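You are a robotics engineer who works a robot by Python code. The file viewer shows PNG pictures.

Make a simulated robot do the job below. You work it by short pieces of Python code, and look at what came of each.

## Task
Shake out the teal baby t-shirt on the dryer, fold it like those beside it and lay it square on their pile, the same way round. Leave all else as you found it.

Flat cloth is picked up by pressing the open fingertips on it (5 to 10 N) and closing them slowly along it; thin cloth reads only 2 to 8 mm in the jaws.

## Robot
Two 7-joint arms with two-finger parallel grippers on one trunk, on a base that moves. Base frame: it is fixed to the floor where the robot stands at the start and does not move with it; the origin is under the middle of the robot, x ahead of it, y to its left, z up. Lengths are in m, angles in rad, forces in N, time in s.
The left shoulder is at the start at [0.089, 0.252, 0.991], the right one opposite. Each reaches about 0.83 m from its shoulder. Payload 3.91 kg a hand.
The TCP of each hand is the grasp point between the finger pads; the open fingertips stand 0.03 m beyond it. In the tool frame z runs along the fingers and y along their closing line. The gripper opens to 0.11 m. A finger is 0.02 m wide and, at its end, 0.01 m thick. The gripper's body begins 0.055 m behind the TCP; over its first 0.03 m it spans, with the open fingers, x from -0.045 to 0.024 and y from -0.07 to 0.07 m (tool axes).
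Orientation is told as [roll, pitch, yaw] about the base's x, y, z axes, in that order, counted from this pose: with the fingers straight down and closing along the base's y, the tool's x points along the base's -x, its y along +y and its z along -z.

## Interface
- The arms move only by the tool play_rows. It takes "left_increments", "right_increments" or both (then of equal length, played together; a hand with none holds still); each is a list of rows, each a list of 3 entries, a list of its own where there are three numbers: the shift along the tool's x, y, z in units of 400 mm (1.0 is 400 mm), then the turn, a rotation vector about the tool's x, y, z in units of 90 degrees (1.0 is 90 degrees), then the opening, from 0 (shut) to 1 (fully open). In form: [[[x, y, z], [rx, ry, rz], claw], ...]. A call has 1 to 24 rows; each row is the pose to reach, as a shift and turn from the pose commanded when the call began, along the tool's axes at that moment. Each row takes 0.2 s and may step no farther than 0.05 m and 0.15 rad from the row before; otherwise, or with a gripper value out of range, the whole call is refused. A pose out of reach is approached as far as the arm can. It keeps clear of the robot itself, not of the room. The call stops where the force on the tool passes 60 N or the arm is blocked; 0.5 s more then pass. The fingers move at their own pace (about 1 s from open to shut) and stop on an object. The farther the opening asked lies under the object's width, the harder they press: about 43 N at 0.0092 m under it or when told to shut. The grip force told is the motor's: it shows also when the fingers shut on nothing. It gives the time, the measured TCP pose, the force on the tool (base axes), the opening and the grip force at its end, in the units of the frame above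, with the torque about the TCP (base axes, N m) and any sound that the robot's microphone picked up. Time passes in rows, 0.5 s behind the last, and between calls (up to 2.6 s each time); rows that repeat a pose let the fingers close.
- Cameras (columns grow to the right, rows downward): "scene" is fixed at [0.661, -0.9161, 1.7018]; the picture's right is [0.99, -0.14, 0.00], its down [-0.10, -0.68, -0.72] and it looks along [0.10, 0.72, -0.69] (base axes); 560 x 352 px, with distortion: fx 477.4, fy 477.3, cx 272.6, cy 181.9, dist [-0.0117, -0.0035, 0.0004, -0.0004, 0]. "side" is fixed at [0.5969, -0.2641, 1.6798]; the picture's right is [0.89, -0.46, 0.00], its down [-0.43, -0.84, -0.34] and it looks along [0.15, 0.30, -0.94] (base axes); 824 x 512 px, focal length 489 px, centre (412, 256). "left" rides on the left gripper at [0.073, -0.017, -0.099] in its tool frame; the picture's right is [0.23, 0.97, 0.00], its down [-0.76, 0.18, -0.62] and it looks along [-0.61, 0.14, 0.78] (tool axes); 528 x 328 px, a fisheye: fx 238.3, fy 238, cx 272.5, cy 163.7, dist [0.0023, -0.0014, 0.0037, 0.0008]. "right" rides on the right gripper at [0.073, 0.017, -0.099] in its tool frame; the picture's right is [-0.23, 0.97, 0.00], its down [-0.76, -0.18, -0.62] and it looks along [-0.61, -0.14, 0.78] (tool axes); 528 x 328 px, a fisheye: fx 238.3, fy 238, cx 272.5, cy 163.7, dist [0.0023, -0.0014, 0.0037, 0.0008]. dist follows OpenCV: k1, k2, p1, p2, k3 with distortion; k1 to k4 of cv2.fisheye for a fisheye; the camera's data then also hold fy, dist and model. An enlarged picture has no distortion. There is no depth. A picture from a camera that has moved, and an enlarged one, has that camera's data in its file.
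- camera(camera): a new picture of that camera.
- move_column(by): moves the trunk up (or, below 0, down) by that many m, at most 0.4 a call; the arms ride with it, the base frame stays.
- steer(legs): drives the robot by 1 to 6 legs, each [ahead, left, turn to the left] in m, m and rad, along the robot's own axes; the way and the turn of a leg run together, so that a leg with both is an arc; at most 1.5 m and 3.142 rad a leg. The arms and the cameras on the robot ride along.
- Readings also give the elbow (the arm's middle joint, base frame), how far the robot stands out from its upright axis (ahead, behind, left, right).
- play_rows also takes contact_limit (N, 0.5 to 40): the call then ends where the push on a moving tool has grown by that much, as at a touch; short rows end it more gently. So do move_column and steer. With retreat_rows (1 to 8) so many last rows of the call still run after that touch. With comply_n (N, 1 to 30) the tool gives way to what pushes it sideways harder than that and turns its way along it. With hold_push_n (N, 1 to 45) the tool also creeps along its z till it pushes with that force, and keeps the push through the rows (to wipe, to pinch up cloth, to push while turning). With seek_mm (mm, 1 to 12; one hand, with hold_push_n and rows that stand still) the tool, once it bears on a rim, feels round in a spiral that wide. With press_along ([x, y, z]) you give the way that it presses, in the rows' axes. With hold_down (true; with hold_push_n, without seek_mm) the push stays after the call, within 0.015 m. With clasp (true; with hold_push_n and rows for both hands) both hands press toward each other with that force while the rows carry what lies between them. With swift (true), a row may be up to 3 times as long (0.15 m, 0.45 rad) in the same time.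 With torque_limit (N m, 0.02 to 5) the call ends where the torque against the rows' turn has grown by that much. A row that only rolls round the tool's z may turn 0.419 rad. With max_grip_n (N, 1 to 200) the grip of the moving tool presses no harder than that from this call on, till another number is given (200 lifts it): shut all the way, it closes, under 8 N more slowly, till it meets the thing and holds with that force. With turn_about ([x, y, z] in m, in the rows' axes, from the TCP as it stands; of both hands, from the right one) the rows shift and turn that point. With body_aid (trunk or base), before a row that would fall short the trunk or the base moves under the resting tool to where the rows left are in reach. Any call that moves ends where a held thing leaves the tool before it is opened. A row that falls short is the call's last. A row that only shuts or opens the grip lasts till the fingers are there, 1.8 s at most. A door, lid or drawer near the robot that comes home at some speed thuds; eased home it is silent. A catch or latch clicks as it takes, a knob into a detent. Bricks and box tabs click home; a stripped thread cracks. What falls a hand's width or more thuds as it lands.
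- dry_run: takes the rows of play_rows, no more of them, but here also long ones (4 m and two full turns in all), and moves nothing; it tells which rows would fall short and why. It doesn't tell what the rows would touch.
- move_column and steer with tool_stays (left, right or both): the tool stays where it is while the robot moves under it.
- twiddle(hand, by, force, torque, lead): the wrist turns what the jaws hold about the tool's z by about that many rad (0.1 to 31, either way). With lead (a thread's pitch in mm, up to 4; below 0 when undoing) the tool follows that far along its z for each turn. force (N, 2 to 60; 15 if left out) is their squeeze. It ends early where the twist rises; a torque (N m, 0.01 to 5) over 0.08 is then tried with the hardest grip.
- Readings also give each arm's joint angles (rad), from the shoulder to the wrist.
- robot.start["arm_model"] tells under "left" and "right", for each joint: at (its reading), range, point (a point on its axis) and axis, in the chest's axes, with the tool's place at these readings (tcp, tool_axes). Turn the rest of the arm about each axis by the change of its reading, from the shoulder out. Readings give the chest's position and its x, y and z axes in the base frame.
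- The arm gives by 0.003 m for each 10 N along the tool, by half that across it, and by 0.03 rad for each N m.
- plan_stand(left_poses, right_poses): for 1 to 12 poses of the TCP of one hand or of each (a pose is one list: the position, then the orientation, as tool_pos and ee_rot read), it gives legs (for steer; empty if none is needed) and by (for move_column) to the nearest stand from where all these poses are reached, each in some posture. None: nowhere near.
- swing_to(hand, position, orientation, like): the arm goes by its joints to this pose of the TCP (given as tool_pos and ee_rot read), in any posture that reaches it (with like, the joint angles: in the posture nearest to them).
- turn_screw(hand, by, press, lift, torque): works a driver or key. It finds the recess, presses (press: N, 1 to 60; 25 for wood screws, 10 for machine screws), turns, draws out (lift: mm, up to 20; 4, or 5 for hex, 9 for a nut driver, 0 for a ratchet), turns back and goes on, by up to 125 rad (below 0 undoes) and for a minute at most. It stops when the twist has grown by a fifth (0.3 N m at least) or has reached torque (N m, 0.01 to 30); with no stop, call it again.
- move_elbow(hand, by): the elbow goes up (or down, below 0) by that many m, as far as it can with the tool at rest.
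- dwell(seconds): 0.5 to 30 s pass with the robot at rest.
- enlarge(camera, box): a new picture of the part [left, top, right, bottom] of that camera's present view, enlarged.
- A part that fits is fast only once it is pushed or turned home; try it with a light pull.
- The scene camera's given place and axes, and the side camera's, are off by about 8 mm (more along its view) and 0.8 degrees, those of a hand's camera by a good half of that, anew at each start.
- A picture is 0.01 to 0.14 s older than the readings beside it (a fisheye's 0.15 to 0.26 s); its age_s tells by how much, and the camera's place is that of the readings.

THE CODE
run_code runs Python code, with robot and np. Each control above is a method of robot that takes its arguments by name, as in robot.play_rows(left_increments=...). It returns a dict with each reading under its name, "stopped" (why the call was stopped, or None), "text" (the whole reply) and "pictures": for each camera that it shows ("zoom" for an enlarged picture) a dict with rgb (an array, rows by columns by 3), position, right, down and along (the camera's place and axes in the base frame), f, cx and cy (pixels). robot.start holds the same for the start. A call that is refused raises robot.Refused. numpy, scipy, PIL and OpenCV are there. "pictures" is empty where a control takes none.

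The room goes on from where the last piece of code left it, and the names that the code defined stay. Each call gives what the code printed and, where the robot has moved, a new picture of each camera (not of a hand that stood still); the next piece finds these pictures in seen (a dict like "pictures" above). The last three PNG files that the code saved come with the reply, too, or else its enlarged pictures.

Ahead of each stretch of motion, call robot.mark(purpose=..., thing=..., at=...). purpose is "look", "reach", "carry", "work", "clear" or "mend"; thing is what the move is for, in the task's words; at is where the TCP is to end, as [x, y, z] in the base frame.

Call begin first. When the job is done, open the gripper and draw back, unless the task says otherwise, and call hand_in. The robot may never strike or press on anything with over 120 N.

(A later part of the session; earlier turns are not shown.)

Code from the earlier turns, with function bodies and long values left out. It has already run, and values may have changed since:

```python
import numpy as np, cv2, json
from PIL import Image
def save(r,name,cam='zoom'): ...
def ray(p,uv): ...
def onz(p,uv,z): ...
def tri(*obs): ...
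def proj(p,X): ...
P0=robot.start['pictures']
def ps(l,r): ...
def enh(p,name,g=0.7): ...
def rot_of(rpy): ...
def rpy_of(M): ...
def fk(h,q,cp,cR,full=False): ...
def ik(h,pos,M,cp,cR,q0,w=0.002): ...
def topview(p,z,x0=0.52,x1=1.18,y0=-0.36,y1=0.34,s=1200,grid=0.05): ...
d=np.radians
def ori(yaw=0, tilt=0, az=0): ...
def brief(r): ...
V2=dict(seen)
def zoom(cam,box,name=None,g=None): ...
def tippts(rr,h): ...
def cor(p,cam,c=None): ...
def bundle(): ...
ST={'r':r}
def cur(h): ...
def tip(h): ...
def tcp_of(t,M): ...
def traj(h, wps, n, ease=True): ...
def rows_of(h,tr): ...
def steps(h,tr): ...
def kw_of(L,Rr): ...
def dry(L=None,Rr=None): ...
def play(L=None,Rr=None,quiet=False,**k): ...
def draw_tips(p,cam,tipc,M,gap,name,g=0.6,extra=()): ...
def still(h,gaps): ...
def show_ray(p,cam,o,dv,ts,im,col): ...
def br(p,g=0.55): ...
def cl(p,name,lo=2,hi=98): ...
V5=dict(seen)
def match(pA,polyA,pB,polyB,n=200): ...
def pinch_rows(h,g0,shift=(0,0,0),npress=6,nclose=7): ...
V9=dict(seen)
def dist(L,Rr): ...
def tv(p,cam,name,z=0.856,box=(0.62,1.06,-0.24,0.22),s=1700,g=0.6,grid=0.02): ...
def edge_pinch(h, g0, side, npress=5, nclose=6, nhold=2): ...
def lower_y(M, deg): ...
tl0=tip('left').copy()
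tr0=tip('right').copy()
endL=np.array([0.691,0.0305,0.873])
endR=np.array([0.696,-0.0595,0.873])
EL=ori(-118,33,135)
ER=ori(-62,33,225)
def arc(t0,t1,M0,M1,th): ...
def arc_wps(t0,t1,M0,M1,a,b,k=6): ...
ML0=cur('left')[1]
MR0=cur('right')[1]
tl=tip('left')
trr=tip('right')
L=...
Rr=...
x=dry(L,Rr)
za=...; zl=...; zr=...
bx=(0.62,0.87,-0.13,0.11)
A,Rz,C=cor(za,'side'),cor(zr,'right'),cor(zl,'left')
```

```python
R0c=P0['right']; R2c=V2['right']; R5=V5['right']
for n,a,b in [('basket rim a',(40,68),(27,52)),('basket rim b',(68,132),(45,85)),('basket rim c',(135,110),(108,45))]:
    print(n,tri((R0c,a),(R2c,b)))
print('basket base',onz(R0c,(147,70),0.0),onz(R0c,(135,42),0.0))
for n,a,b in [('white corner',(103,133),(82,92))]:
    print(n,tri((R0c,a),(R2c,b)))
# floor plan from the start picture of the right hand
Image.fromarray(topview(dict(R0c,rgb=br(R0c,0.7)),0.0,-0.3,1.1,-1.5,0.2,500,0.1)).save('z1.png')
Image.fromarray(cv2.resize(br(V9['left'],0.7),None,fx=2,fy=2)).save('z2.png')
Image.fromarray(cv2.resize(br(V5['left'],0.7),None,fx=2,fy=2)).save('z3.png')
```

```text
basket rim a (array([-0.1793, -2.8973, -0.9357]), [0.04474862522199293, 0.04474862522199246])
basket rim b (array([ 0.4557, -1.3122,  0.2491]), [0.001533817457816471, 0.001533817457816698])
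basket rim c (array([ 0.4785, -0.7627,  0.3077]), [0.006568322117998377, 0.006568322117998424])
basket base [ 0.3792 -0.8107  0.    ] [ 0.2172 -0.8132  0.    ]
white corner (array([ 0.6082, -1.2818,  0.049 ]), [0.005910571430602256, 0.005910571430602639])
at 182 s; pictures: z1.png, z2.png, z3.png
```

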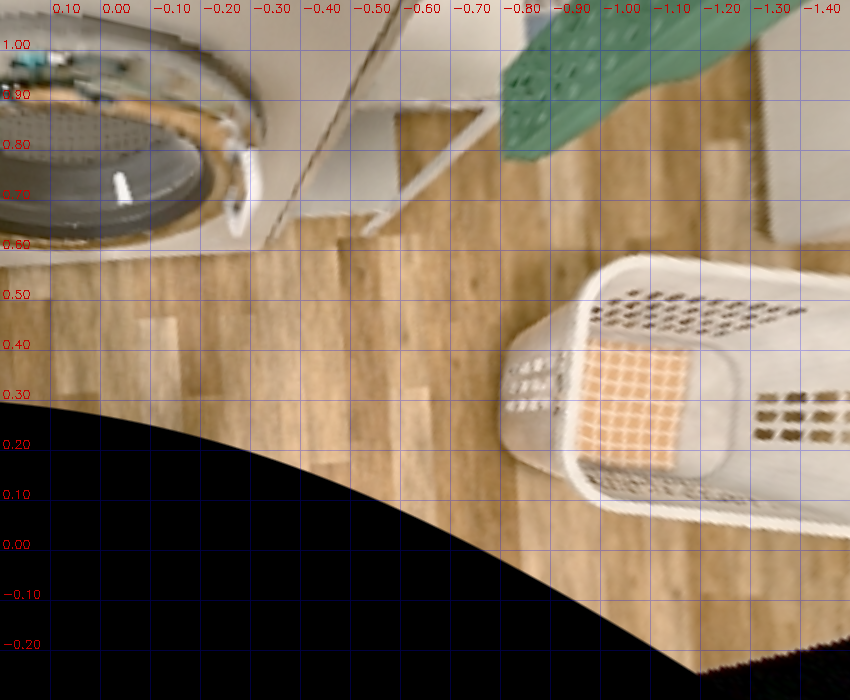

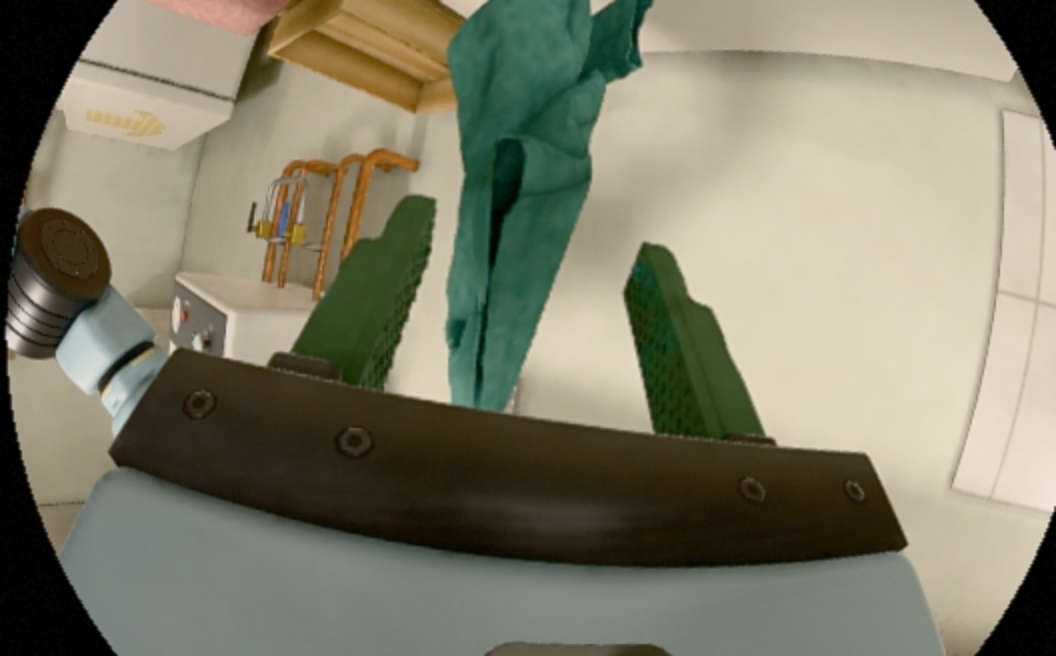

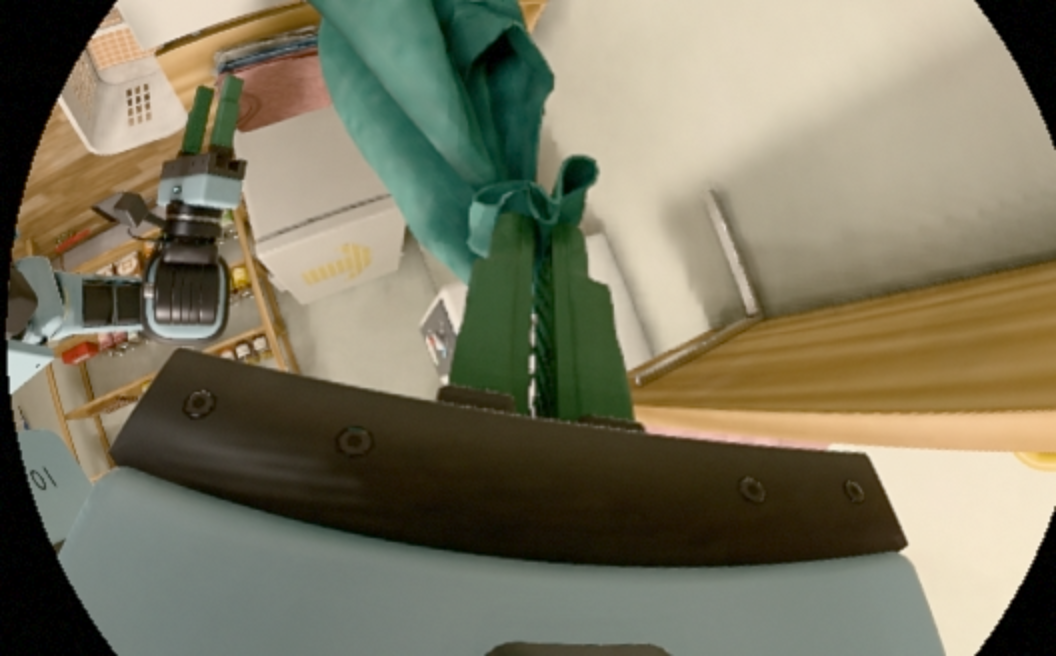

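```python
CL=ori(2,15,92); CR=ori(2,15,272)
pl_=np.array([0.706,0.0525,0.858]); pr_=np.array([0.711,-0.0785,0.858])
L=traj('left',[(0.5,(0.695,0.055,0.925),ori(-45,22,98),0.034),(1,pl_-0.04*CL[:,2],CL,0.034)],16)
Rr=traj('right',[(0.5,(0.70,-0.085,0.925),ori(-42,22,265),0.034),(1,pr_-0.04*CR[:,2],CR,0.034)],16)
x=dry(L,Rr)
if 'every row is in reach' in x['text'] and max(steps('left',L)[1],steps('right',Rr)[1])<0.149:
    robot.mark(purpose='reach',thing='side edges of the folded teal baby t-shirt',at=tcp_of(pl_,CL).tolist())
    r=play(L,Rr)
    zl=zoom('left',[100,20,370,200]); draw_tips(zl,'left',pl_,CL,0.034,'z1.png')
    zr=zoom('right',[170,20,440,200]); draw_tips(zr,'right',pr_,CR,0.034,'z2.png')
```

```text
L steps (np.float64(0.005), 0.138)
R steps (np.float64(0.005), 0.12)
every row is in reach
stopped: None t 185.6
left tip [0.7066 0.0632 0.8972] rpy [-15.    0.2   2.5] F [0.5, 0.0, 0.0] gap 0.0342 grip 0.0 q [ 2.11  0.72 -1.62  2.14  1.61 -1.27  1.46]
right tip [ 0.71   -0.0899  0.8962] rpy [15.   0.1  1.5] F [0.3, 0.3, -0.9] gap 0.0339 grip 0.1 q [ 1.88  0.6  -1.36  2.06 -1.62  1.47 -1.73]
["left joints allow a turn about the tool's z of: [4.363, -1.571]", "right joints allow a turn about the tool's z of: [4.712, -1.222]"]
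at 186 s; pictures: scene, right, left, side, z1.png, z2.png
```

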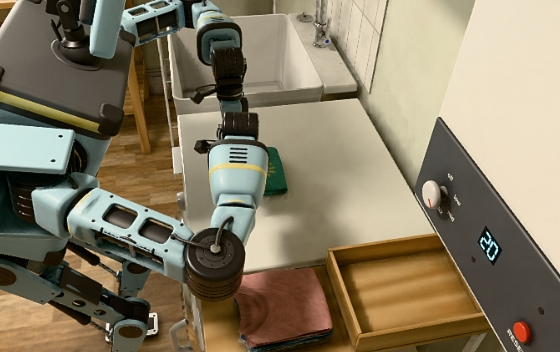

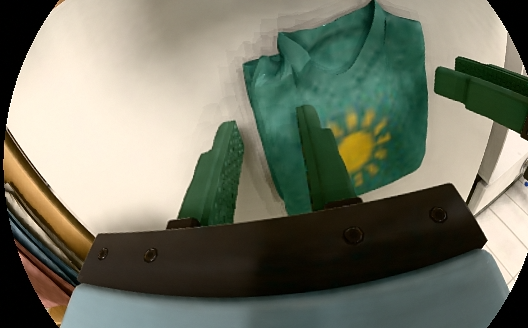

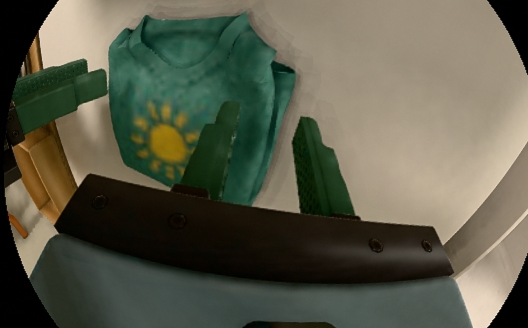

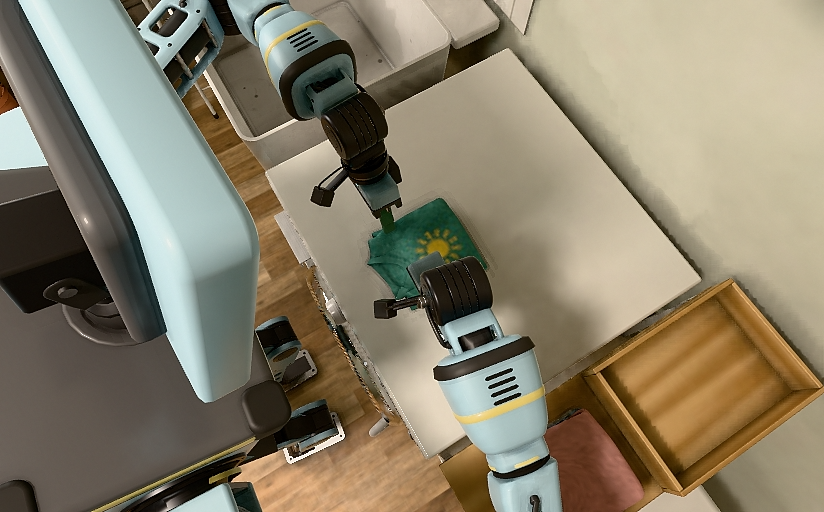

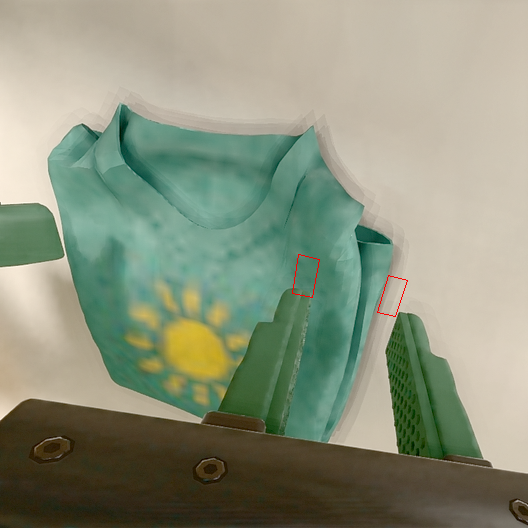

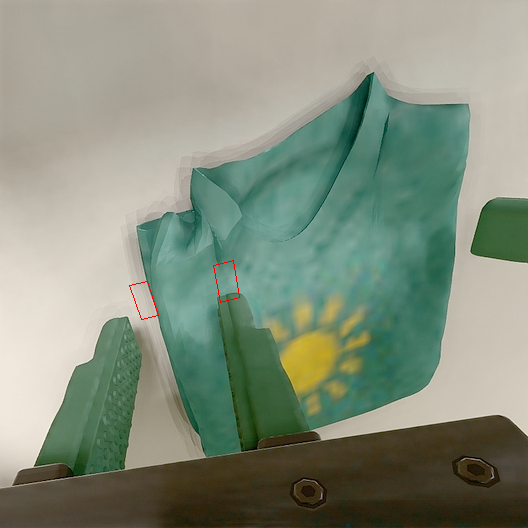

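```python
pr_=np.array([0.7115,-0.0795,0.858]); pl_=np.array([0.706,0.0525,0.858])
L=traj('left',[(1,pl_-0.007*CL[:,2],CL,0.034)],4); Rr=traj('right',[(1,pr_-0.007*CR[:,2],CR,0.034)],4)
robot.mark(purpose='reach',thing='side edges of the folded teal baby t-shirt',at=tcp_of(pl_,CL).tolist())
r=play(L,Rr)
def side_pinch(h,g0,sgn,az,l0=15,l1=20,npress=5,nclose=8,nhold=3):
    t0=tip(h); p,M=cur(h); out=[(p,M,g0)]*npress
    y=np.array([-np.sin(d(2)),np.cos(d(2)),0])
    gs=list(np.linspace(g0,0,nclose+1)[1:])+[0]*nhold
    for g in gs:
        f=(g0-max(g,0.006))/(g0-0.006); Mi=ori(2,l0+(l1-l0)*f,az)
        out.append((tcp_of(t0+sgn*y*f*(g0-0.006)/2,Mi),Mi,g))
    return out
L=side_pinch('left',0.034,-1,92); Rr=side_pinch('right',0.034,1,272)
x=dry(L,Rr)
if 'every row is in reach' in x['text']:
    robot.mark(purpose='work',thing='side edges of the folded teal baby t-shirt',at=L[-1][0].tolist())
    r=play(L,Rr,hold_push_n=7)
    zl=zoom('left',[130,30,370,200],'z1.png',0.55); zr=zoom('right',[170,30,410,200],'z2.png',0.55)
```

```text
stopped: None t 186.8
left tip [0.7049 0.0542 0.8644] rpy [-15.   -0.1   1.5] F [-0.5, -0.3, -0.8] gap 0.0342 grip 0.0 q [ 2.05  0.69 -1.66  2.12  1.52 -1.23  1.46]
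right tip [ 0.7133 -0.0803  0.8651] rpy [15.   0.   1.9] F [-0.7, -0.2, -0.1] gap 0.0339 grip 0.0 q [ 1.83  0.57 -1.4   2.04 -1.7   1.43 -1.74]
["left joints allow a turn about the tool's z of: [4.363, -1.571]", "right joints allow a turn about the tool's z of: [4.887, -1.222]"]
L steps (np.float64(0.002), 0.017)
R steps (np.float64(0.002), 0.014)
every row is in reach
stopped: None t 195.1
left tip [0.7039 0.0361 0.8567] rpy [-20.3  -0.2   2.1] F [-0.9, 2.5, 9.1] gap 0.0076 grip 39.6 q [ 1.99  0.69 -1.64  2.12  1.48 -1.15  1.46]
right tip [ 0.7119 -0.063   0.8565] rpy [20.2 -0.5  1.9] F [-0.3, -1.6, 6.6] gap 0.0084 grip 14.7 q [ 1.77  0.58 -1.39  2.04 -1.73  1.35 -1.75]
["left joints allow a turn about the tool's z of: [4.363, -1.571]", "right joints allow a turn about the tool's z of: [4.887, -1.222]"]
at 195 s; pictures: scene, right, left, side, z1.png, z2.png
```

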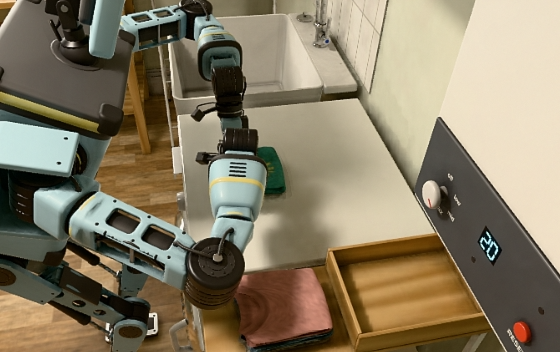

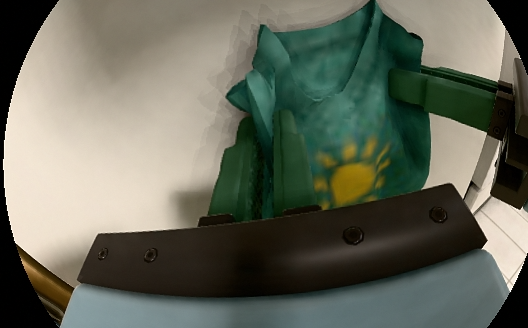

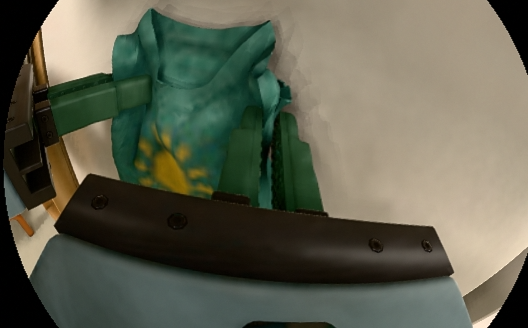

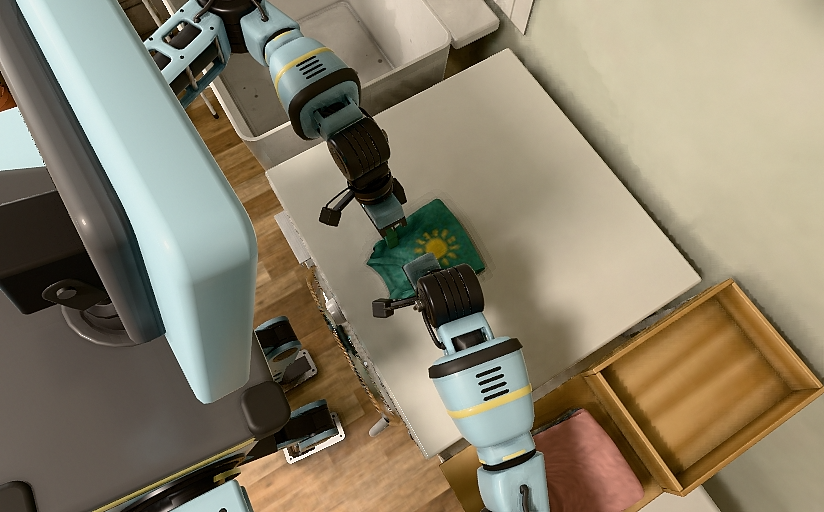

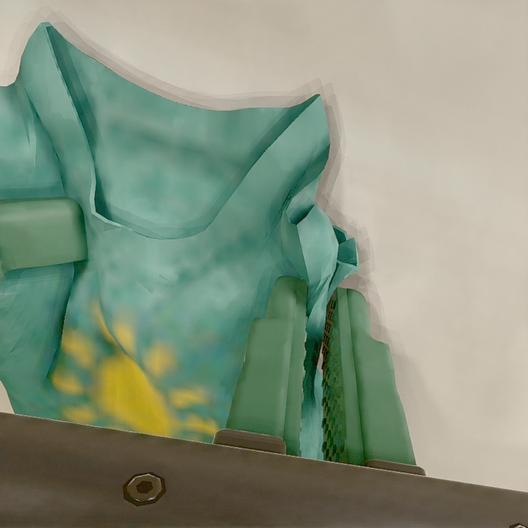

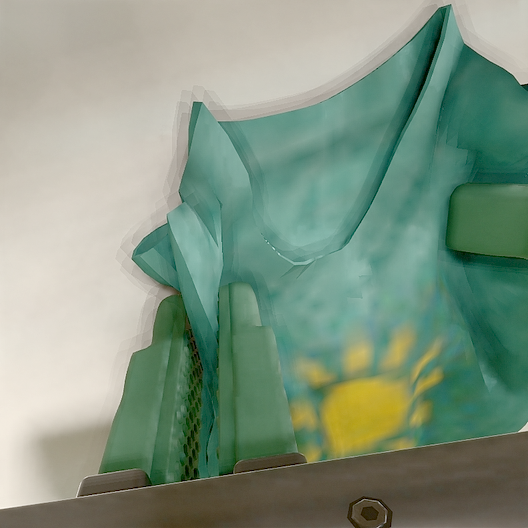

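```python
tl=tip('left');trr=tip('right')
L=traj('left',[(0.25,tl+[0,0.002,0.015],None,0),(1,tl+[0.025,-0.035,0.16],None,0)],10)
Rr=traj('right',[(0.25,trr+[0,-0.002,0.015],None,0),(1,trr+[0.025,-0.045,0.16],None,0)],10)
x=dry(L,Rr)
if 'every row is in reach' in x['text']:
    robot.mark(purpose='carry',thing='folded teal baby t-shirt',at=[0.715,-0.37,0.945])
    r=play(L,Rr)
    zb=zoom('scene',[215,90,335,205],'z1.png',0.55); zr=zoom('right',[170,0,450,200],'z2.png',0.55); zl=zoom('left',[90,0,370,200],'z3.png',0.55)
```

```text
L steps (np.float64(0.027), 0.0)
R steps (np.float64(0.027), 0.0)
every row is in reach
stopped: None t 197.5
left tip [0.7308 0.0009 1.0137] rpy [-19.9   0.1   2.1] F [0.5, -0.3, -0.2] gap 0.0077 grip 39.3 q [ 2.25  0.55 -1.45  1.94  1.83 -1.37  1.45]
right tip [ 0.7382 -0.1084  1.013 ] rpy [19.9 -0.2  2.1] F [-0.9, -0.3, -0.4] gap 0.0079 grip 13.7 q [ 2.03  0.63 -1.19  1.95 -1.38  1.58 -1.83]
["left joints allow a turn about the tool's z of: [4.363, -1.571]", "right joints allow a turn about the tool's z of: [4.887, -1.047]"]
at 199 s; pictures: scene, right, left, side, z1.png, z2.png, z3.png
```

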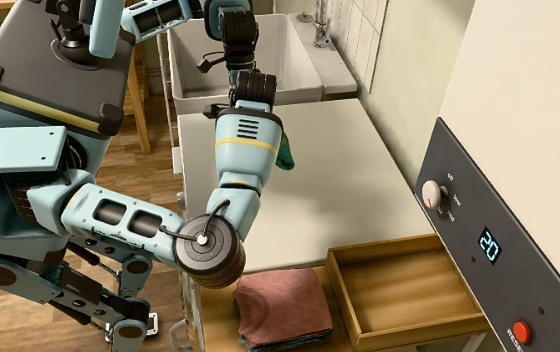

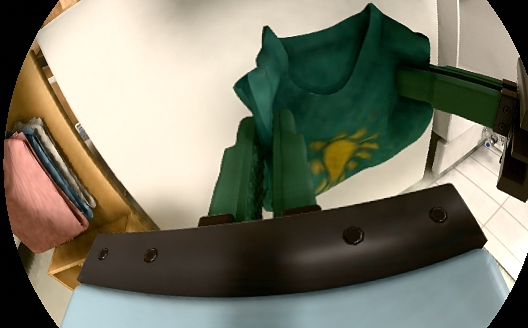

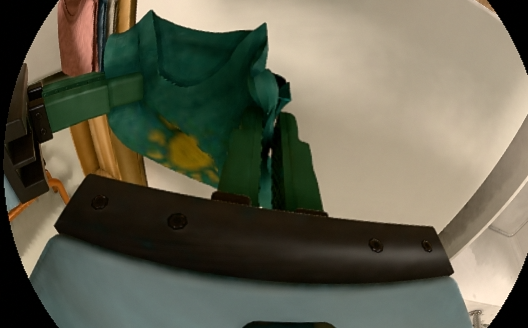

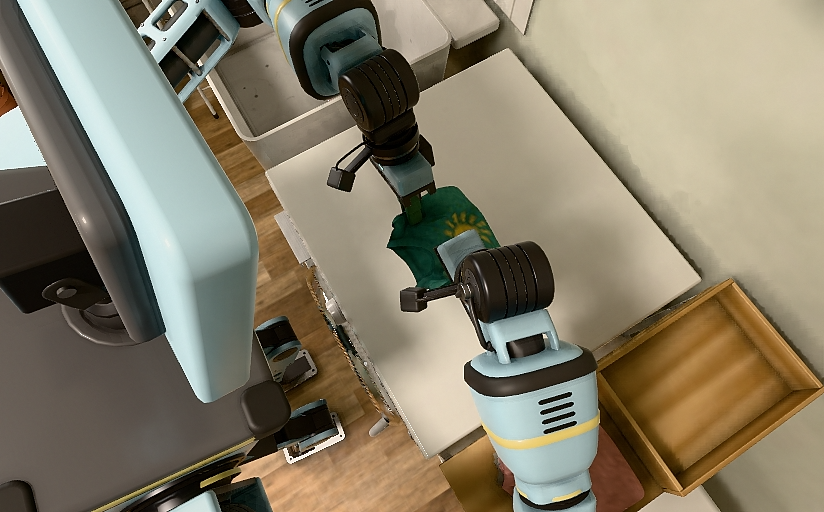

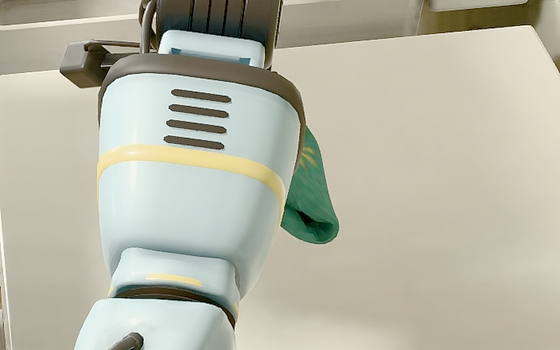

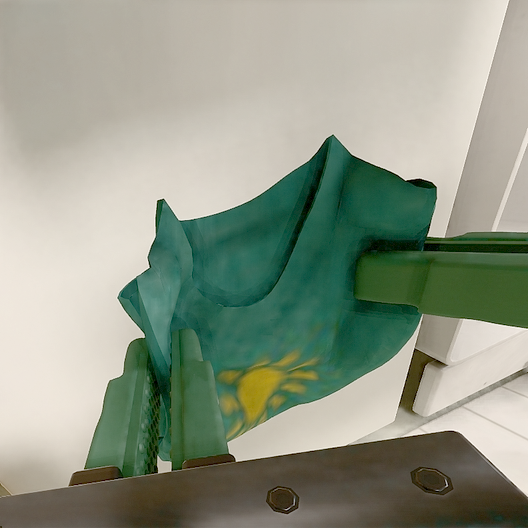

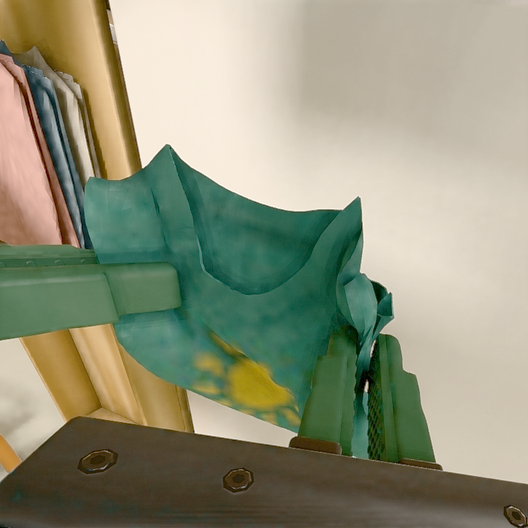

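```python
V20=dict(seen)
za=zoom('side',[375,170,520,300],'z1.png',0.55)
B=cor(zb,'scene')
for uv in [(322,243),(338,228),(285,228)]:
    o,dv=ray(B,uv); print(uv,[o+dv*(y-o[1])/dv[1] for y in (-0.12,-0.135)])
print(tri((cor(V20['side'],'side'),(456,186)),(cor(zr,'right'),(420,325))))
print(tri((cor(V20['side'],'side'),(386,245)),(cor(zr,'right'),(333,135)),(cor(zl,'left'),(359,197))))
```

```text
(322, 243) [array([ 0.8243, -0.12  ,  0.9632]), array([ 0.8212, -0.135 ,  0.9771])]
(338, 228) [array([ 0.8359, -0.12  ,  0.9773]), array([ 0.8326, -0.135 ,  0.9909])]
(285, 228) [array([ 0.7955, -0.12  ,  0.9814]), array([ 0.793, -0.135,  0.995])]
(array([0.7845, 0.0168, 1.0335]), [0.023546432684154062, 0.023546432684153965])
(array([ 0.6752, -0.0193,  1.0059]), [0.002067054468327707, 0.00392324351419995, 0.0022888220440430308])
at 199 s; pictures: z1.png
```

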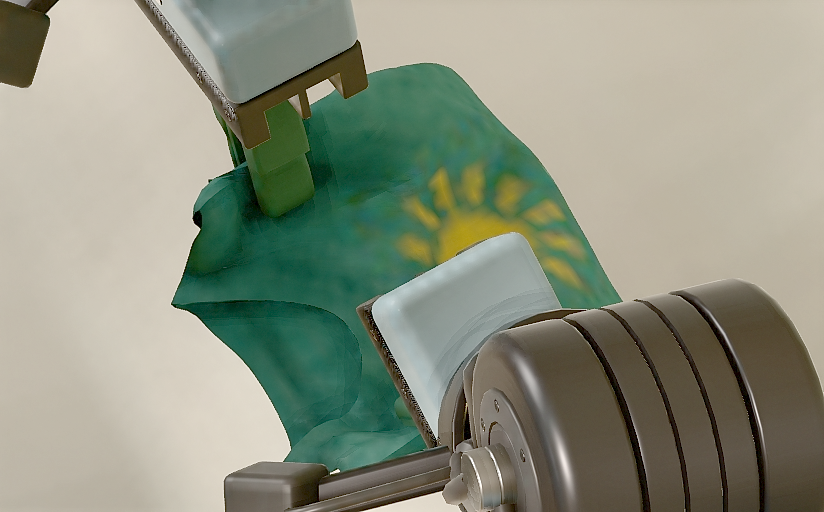

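```python
robot.mark(purpose='carry',thing='folded teal baby t-shirt',at=[0.728,-0.37,0.945])
r=robot.steer(legs=[[0.0,-0.30,0.0]]); ST['r']=r
brief(r); print(tip('left'),tip('right'))
```

```text
stopped None
t 202.3
left_tool_pos [ 0.7311 -0.2879  1.0402]
left_ee_rot [-0.347 -0.001  0.037]
left_force [-1.  -0.2 -0.4]
left_finger_gap 0.0077
left_grip_force 39.2
left_joint angles [ 2.248  0.548 -1.452  1.936  1.829 -1.367  1.449]
right_tool_pos [ 0.7383 -0.4184  1.0409]
right_ee_rot [ 0.348 -0.003  0.035]
right_force [-0.1 -0.5 -1.1]
right_finger_gap 0.0079
right_grip_force 13.9
right_joint angles [ 2.028  0.634 -1.187  1.951 -1.377  1.58  -1.834]
chest position [ 0.3396 -0.3275  1.124 ]
robot x, y, heading [ 0.2885 -0.3283  0.004 ]
[ 0.7315 -0.2981  1.012 ] [ 0.738  -0.4082  1.0127]
at 202 s; pictures: scene, right, left, side
```

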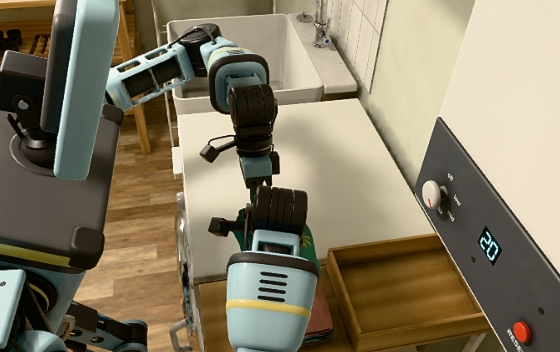

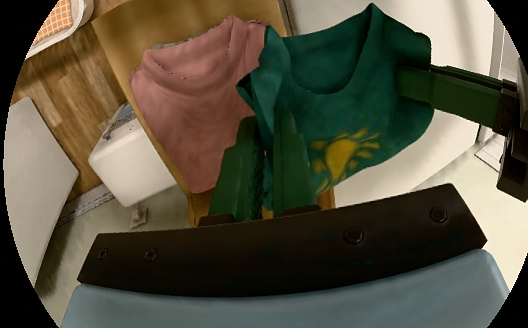

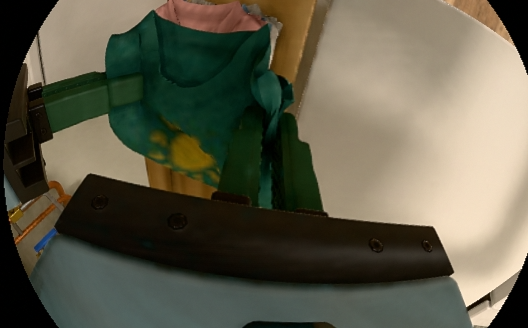

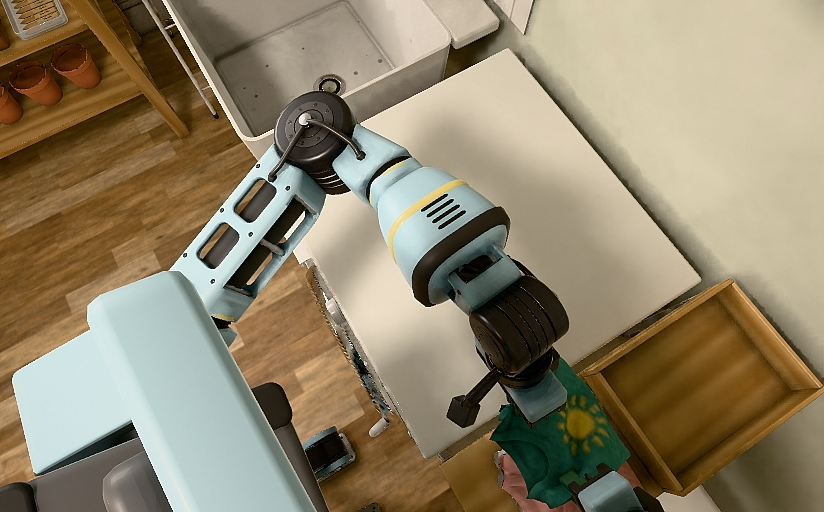

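```python
V21=dict(seen)
zr=zoom('right',[110,0,300,210],'z1.png',0.55); zl=zoom('left',[130,0,320,110],'z2.png',0.55)
tv(zr,'right','z3.png',z=0.903,box=(0.64,0.88,-0.54,-0.31),s=3000)
```

```text
at 202 s; pictures: z1.png, z2.png, z3.png
```

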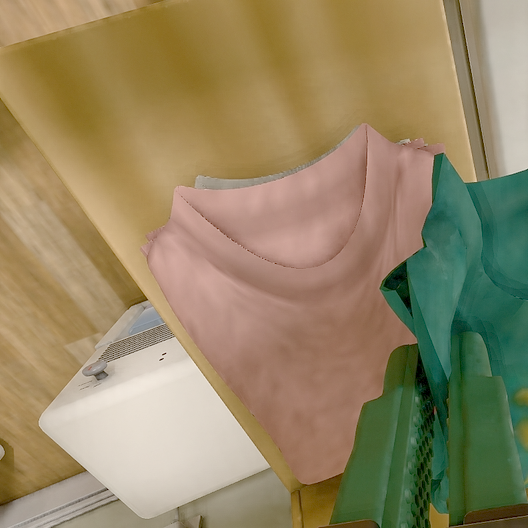

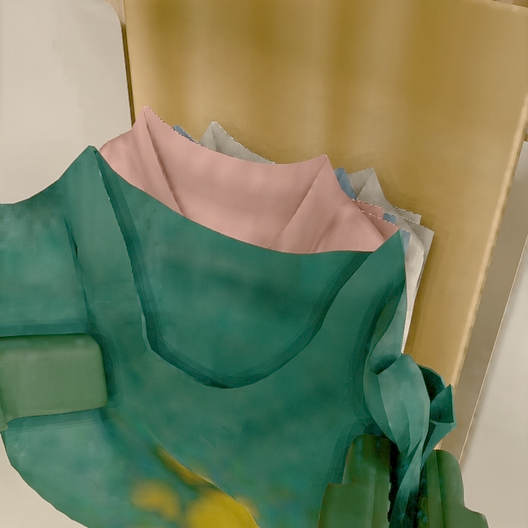

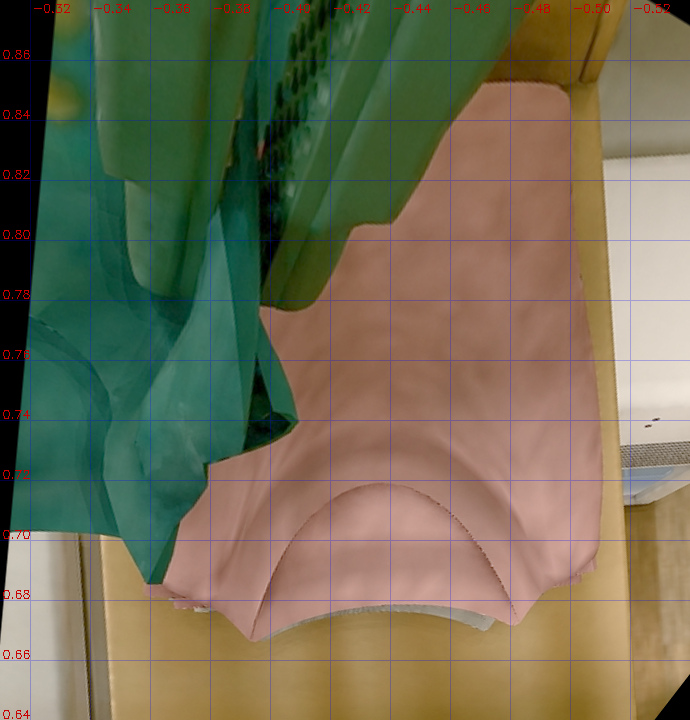

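```python
def pair(c,sep,yaw):
    y=np.array([-np.sin(d(yaw)),np.cos(d(yaw)),0]); c=np.array(c); return c+y*sep/2,c-y*sep/2
wl=[];wr=[]
for u,c,sep,yw in [(0.42,(0.757,-0.428,1.0),0.11,4.5),(0.6,(0.753,-0.4315,0.97),0.11,4.8),(0.82,(0.733,-0.4315,0.937),0.108,5),(1,(0.730,-0.4315,0.916),0.107,5)]:
    a,b=pair(c,sep,yw); wl.append((u,a,ori(3,20,93),0)); wr.append((u,b,ori(3,20,273),0))
L=traj('left',wl,16);Rr=traj('right',wr,16)
x=dry(L,Rr)
if 'every row is in reach' in x['text']:
    robot.mark(purpose='carry',thing='folded teal baby t-shirt',at=L[-1][0].tolist())
    r=play(L,Rr)
    zr=zoom('right',[150,0,450,200],'z2.png',0.55); zl=zoom('left',[90,0,390,200],'z3.png',0.55)
    za=zoom('side',[470,380,680,512],'z1.png',0.6)
```

```text
L steps (np.float64(0.016), 0.003)
R steps (np.float64(0.016), 0.003)
every row is in reach
stopped: None t 205.8
left tip [ 0.7249 -0.3784  0.9184] rpy [-20.2  -0.1   3. ] F [-0.4, -0.1, 4.3] gap 0.0079 grip 39.6 q [ 2.11  0.33 -1.58  1.87  1.6  -1.21  1.6 ]
right tip [ 0.7345 -0.4856  0.9178] rpy [20.2 -0.4  3. ] F [-0.2, -0.4, 5.0] gap 0.0079 grip 14.0 q [ 1.82  0.89 -1.23  2.06 -1.49  1.46 -2.05]
["left joints allow a turn about the tool's z of: [4.538, -1.396]", "right joints allow a turn about the tool's z of: [5.061, -0.873]"]
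at 208 s; pictures: scene, right, left, side, z2.png, z3.png, z1.png
```

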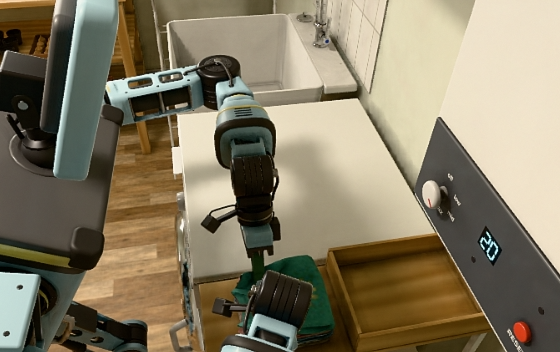

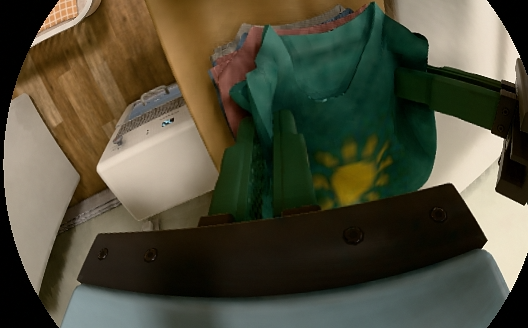

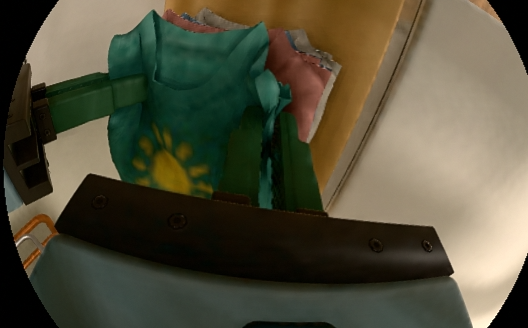

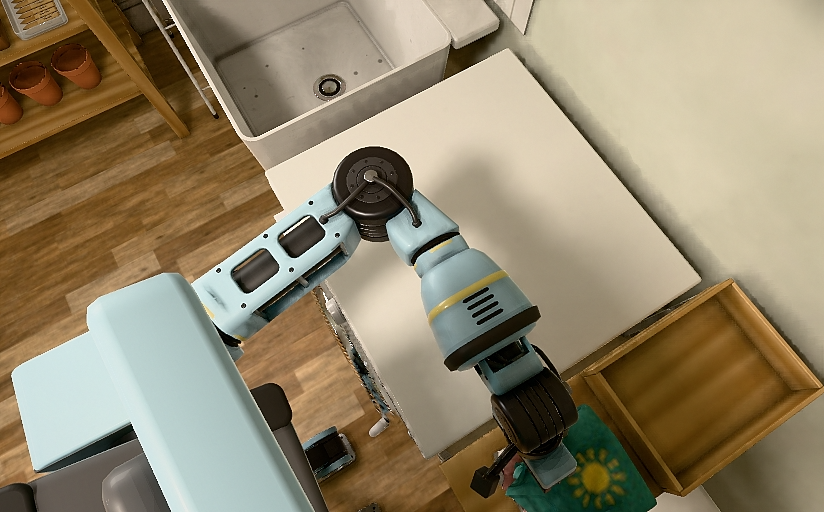

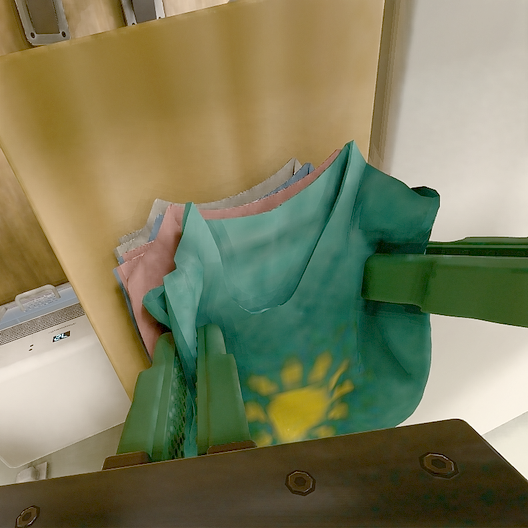

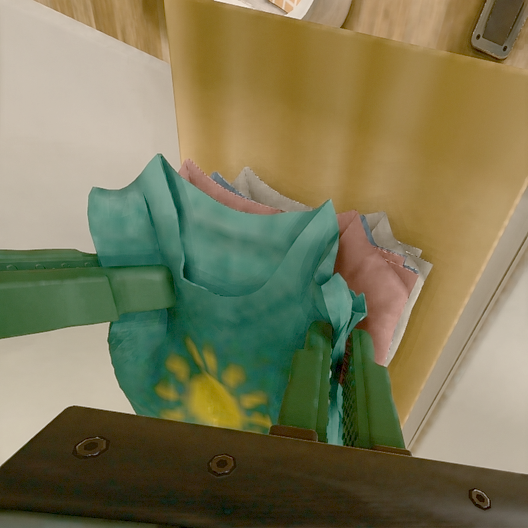

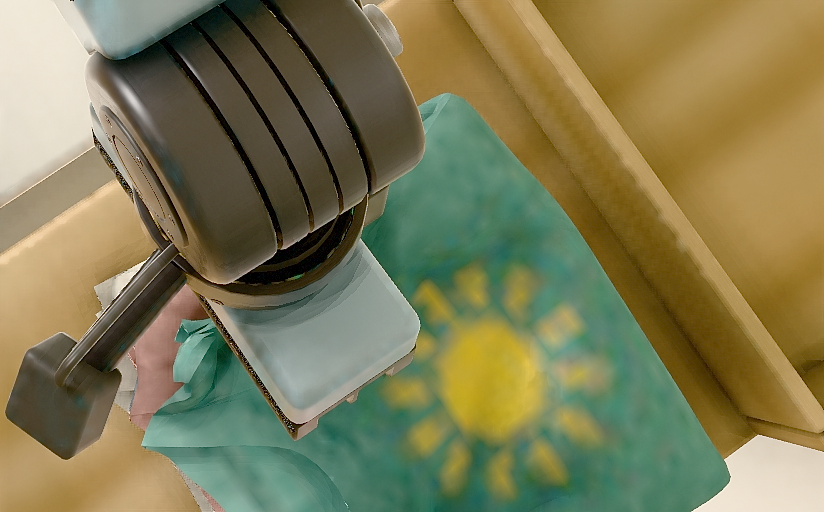

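```python
A=cor(za,'side')
fl,fr=onz(A,(449,94),0.935),onz(A,(729,478),0.933); print('fold corners',fl,fr)
print('collar',tri((cor(zr,'right'),(353,141)),(cor(zl,'left'),(331,199)),(A,(142,447)))[0],tri((cor(zr,'right'),(189,203)),(cor(zl,'left'),(161,153)))[0])
ok=abs(fl[0]-0.84)<0.015 and abs((fl[1]+fr[1])/2+0.426)<0.012
if ok:
    tl=tip('left');trr=tip('right'); y=np.array([-np.sin(d(3)),np.cos(d(3)),0]); zz=np.array([0,0,1.])
    def rel(t,s,az):
        return [(0.1,t+0.004*zz,None,0.0),(0.35,t+s*y*0.008+0.005*zz,None,0.024),(0.72,t+s*y*0.046+0.005*zz,ori(3,22,az),0.024),(1,t+s*y*0.062+0.055*zz+[-0.012,0,0],ori(3,22,az),0.03)]
    L=traj('left',rel(tl,1,93),14,ease=False); Rr=traj('right',rel(trr,-1,273),14,ease=False)
    x=dry(L,Rr)
    if 'every row is in reach' in x['text']:
        robot.mark(purpose='clear',thing='folded teal baby t-shirt',at=L[-1][0].tolist())
        r=play(L,Rr)
        zr=zoom('right',[200,0,500,200],'z2.png',0.55); zl=zoom('left',[50,0,350,200],'z3.png',0.55)
        za=zoom('side',[470,380,680,512],'z1.png',0.6)
```

```text
fold corners [ 0.8295 -0.3474  0.935 ] [ 0.8438 -0.5012  0.933 ]
collar [ 0.6668 -0.3995  0.918 ] [ 0.6737 -0.476   0.9194]
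L steps (np.float64(0.019), 0.006)
R steps (np.float64(0.019), 0.006)
every row is in reach
stopped: None t 211.6
left tip [ 0.7091 -0.3172  0.9709] rpy [-22.2  -0.1   3. ] F [0.1, -0.9, -0.5] gap 0.0297 grip 0.1 q [ 2.2   0.55 -1.51  2.04  1.72 -1.25  1.56]
right tip [ 0.7264 -0.5467  0.9721] rpy [21.6  0.5  3. ] F [0.3, 0.5, -0.5] gap 0.0305 grip 0.0 q [ 1.86  1.05 -1.11  2.05 -1.31  1.56 -2.18]
["left joints allow a turn about the tool's z of: [4.538, -1.396]", "right joints allow a turn about the tool's z of: [5.236, -0.873]"]
at 212 s; pictures: scene, right, left, side, z2.png, z3.png, z1.png
```

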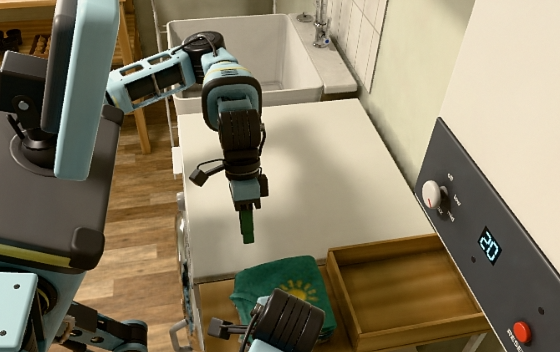

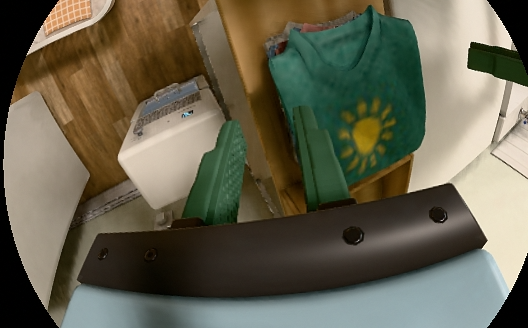

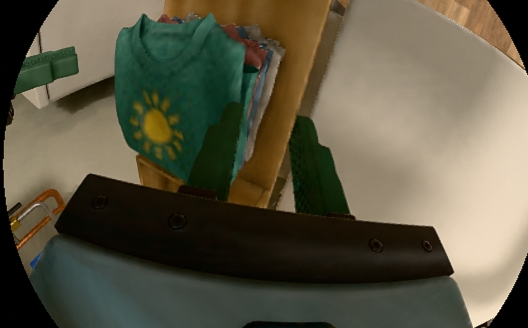

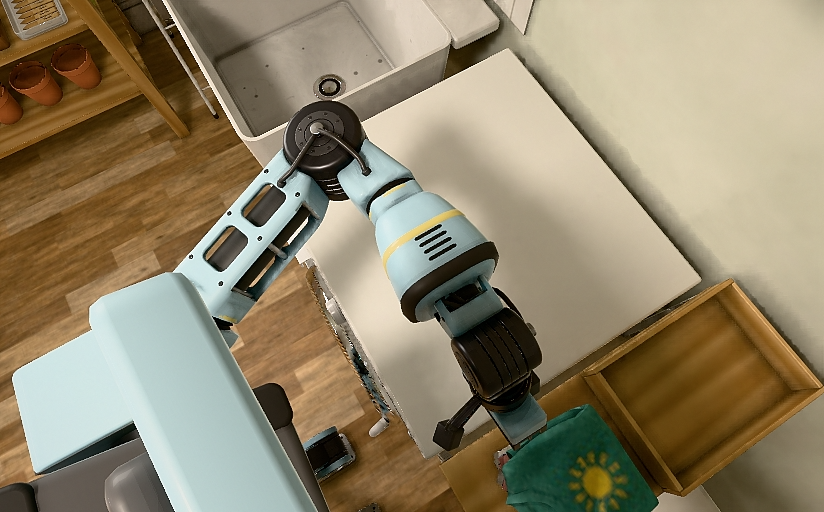

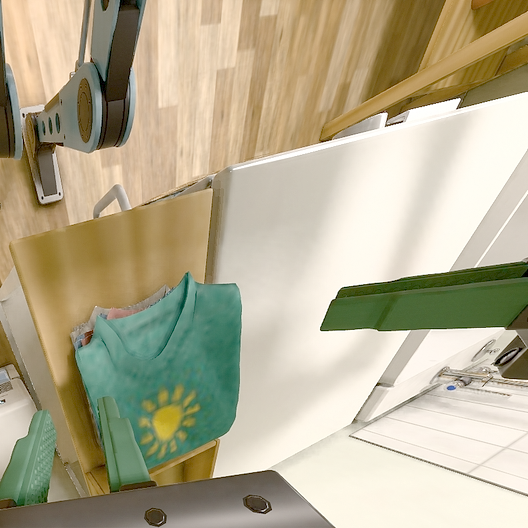

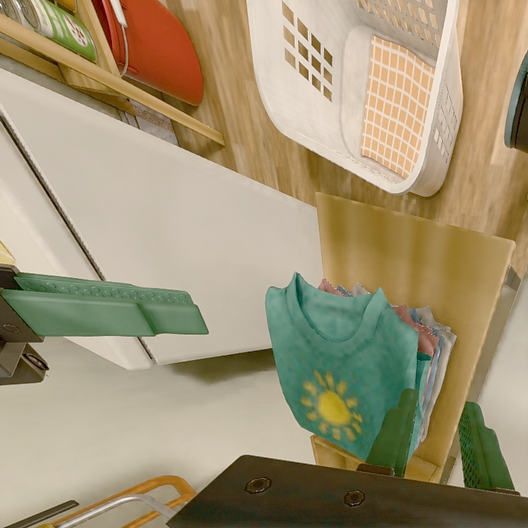

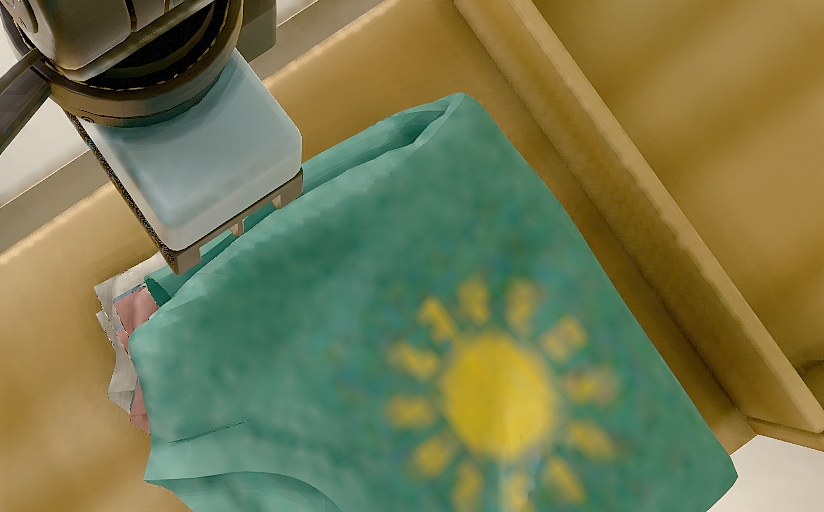

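```python
V22=dict(seen)
zr=zoom('right',[255,0,435,190],'z1.png',0.55); zl=zoom('left',[110,5,295,190],'z2.png',0.55)
tv(za,'side','z3.png',z=0.928,box=(0.64,0.88,-0.54,-0.31),s=3000)
```

```text
at 212 s; pictures: z1.png, z2.png, z3.png
```

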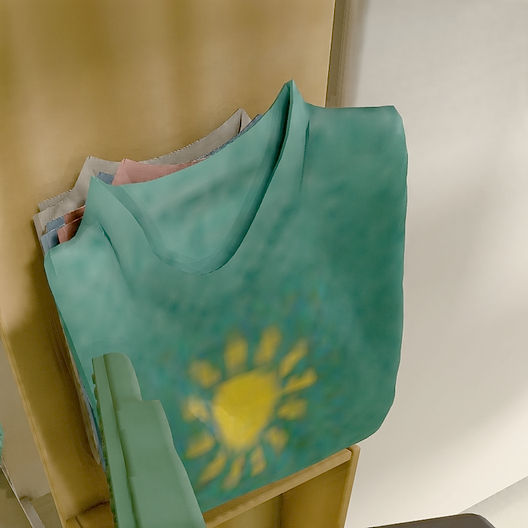

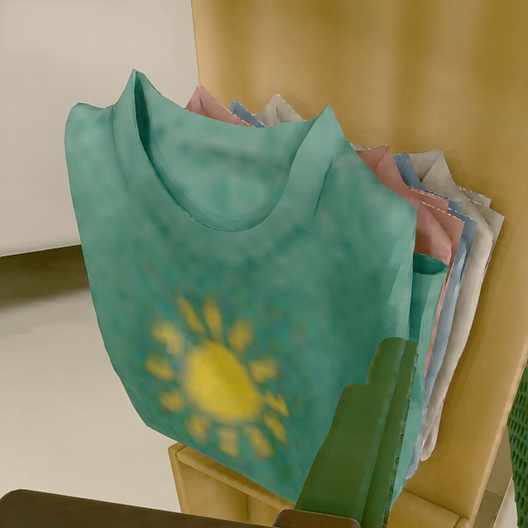

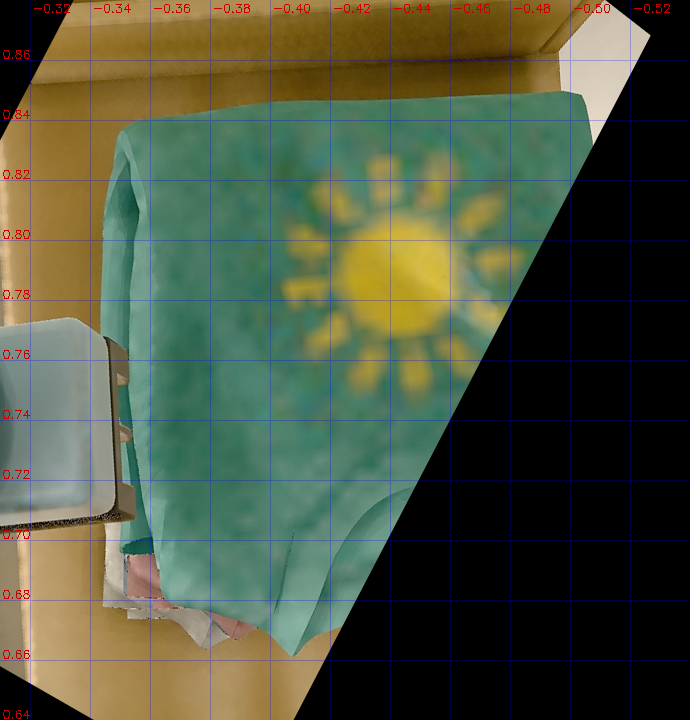

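```python
A,Rz,C=cor(za,'side'),cor(zr,'right'),cor(zl,'left')
out={}
for n,obs in [('L collar',[(A,(145,481)),(Rz,(291,80)),(C,(329,105))]),('R collar',[(Rz,(93,177)),(C,(135,69))]),('L shoulder',[(A,(130,340)),(Rz,(395,107)),(C,(416,207))]),('R shoulder',[(Rz,(46,255)),(C,(72,106))]),('fold L',[(A,(463,94)),(Rz,(375,433))]),('fold R',[(A,(737,476)),(C,(148,426))]),('sun',[(A,(498,395)),(Rz,(245,410)),(C,(222,380))]),('pink L collar',[(A,(131,427)),(C,(387,146))]),('pink R collar',[(Rz,(125,159)),(C,(199,85))])]:
    X,e=tri(*obs); out[n]=X; print(n,X,np.round(e,4))
ang=lambda a,b: np.degrees(np.arctan2(b[0]-a[0],a[1]-b[1]))
print('fold yaw',ang(out['fold L'],out['fold R']),'shoulder yaw',ang(out['L shoulder'],out['R shoulder']))
m1=(out['fold L']+out['fold R'])/2; m0=(out['L shoulder']+out['R shoulder'])/2; print(m0,m1,np.degrees(np.arctan2(*(m1-m0)[[1,0]])))
```

```text
L collar [ 0.6626 -0.4104  0.915 ] [0.0001 0.0025 0.0025]
R collar [ 0.6768 -0.4984  0.9149] [0.0019 0.0019]
L shoulder [ 0.6799 -0.3658  0.9262] [0.001  0.003  0.0021]
R shoulder [ 0.6968 -0.5247  0.9234] [0.0022 0.0022]
fold L [ 0.8332 -0.3497  0.9435] [0.0019 0.0019]
fold R [ 0.8467 -0.5014  0.9338] [0.0004 0.0004]
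sun [ 0.7857 -0.4412  0.9378] [0.0009 0.0012 0.0014]
pink L collar [ 0.6707 -0.3952  0.8991] [0.002 0.002]
pink R collar [ 0.6751 -0.4787  0.9038] [0.0023 0.0023]
fold yaw 5.072783248366165 shoulder yaw 6.081582267703028
[ 0.6883 -0.4453  0.9248] [ 0.8399 -0.4256  0.9386] 7.394467954296503
at 212 s; pictures: none, as the robot has not moved
```

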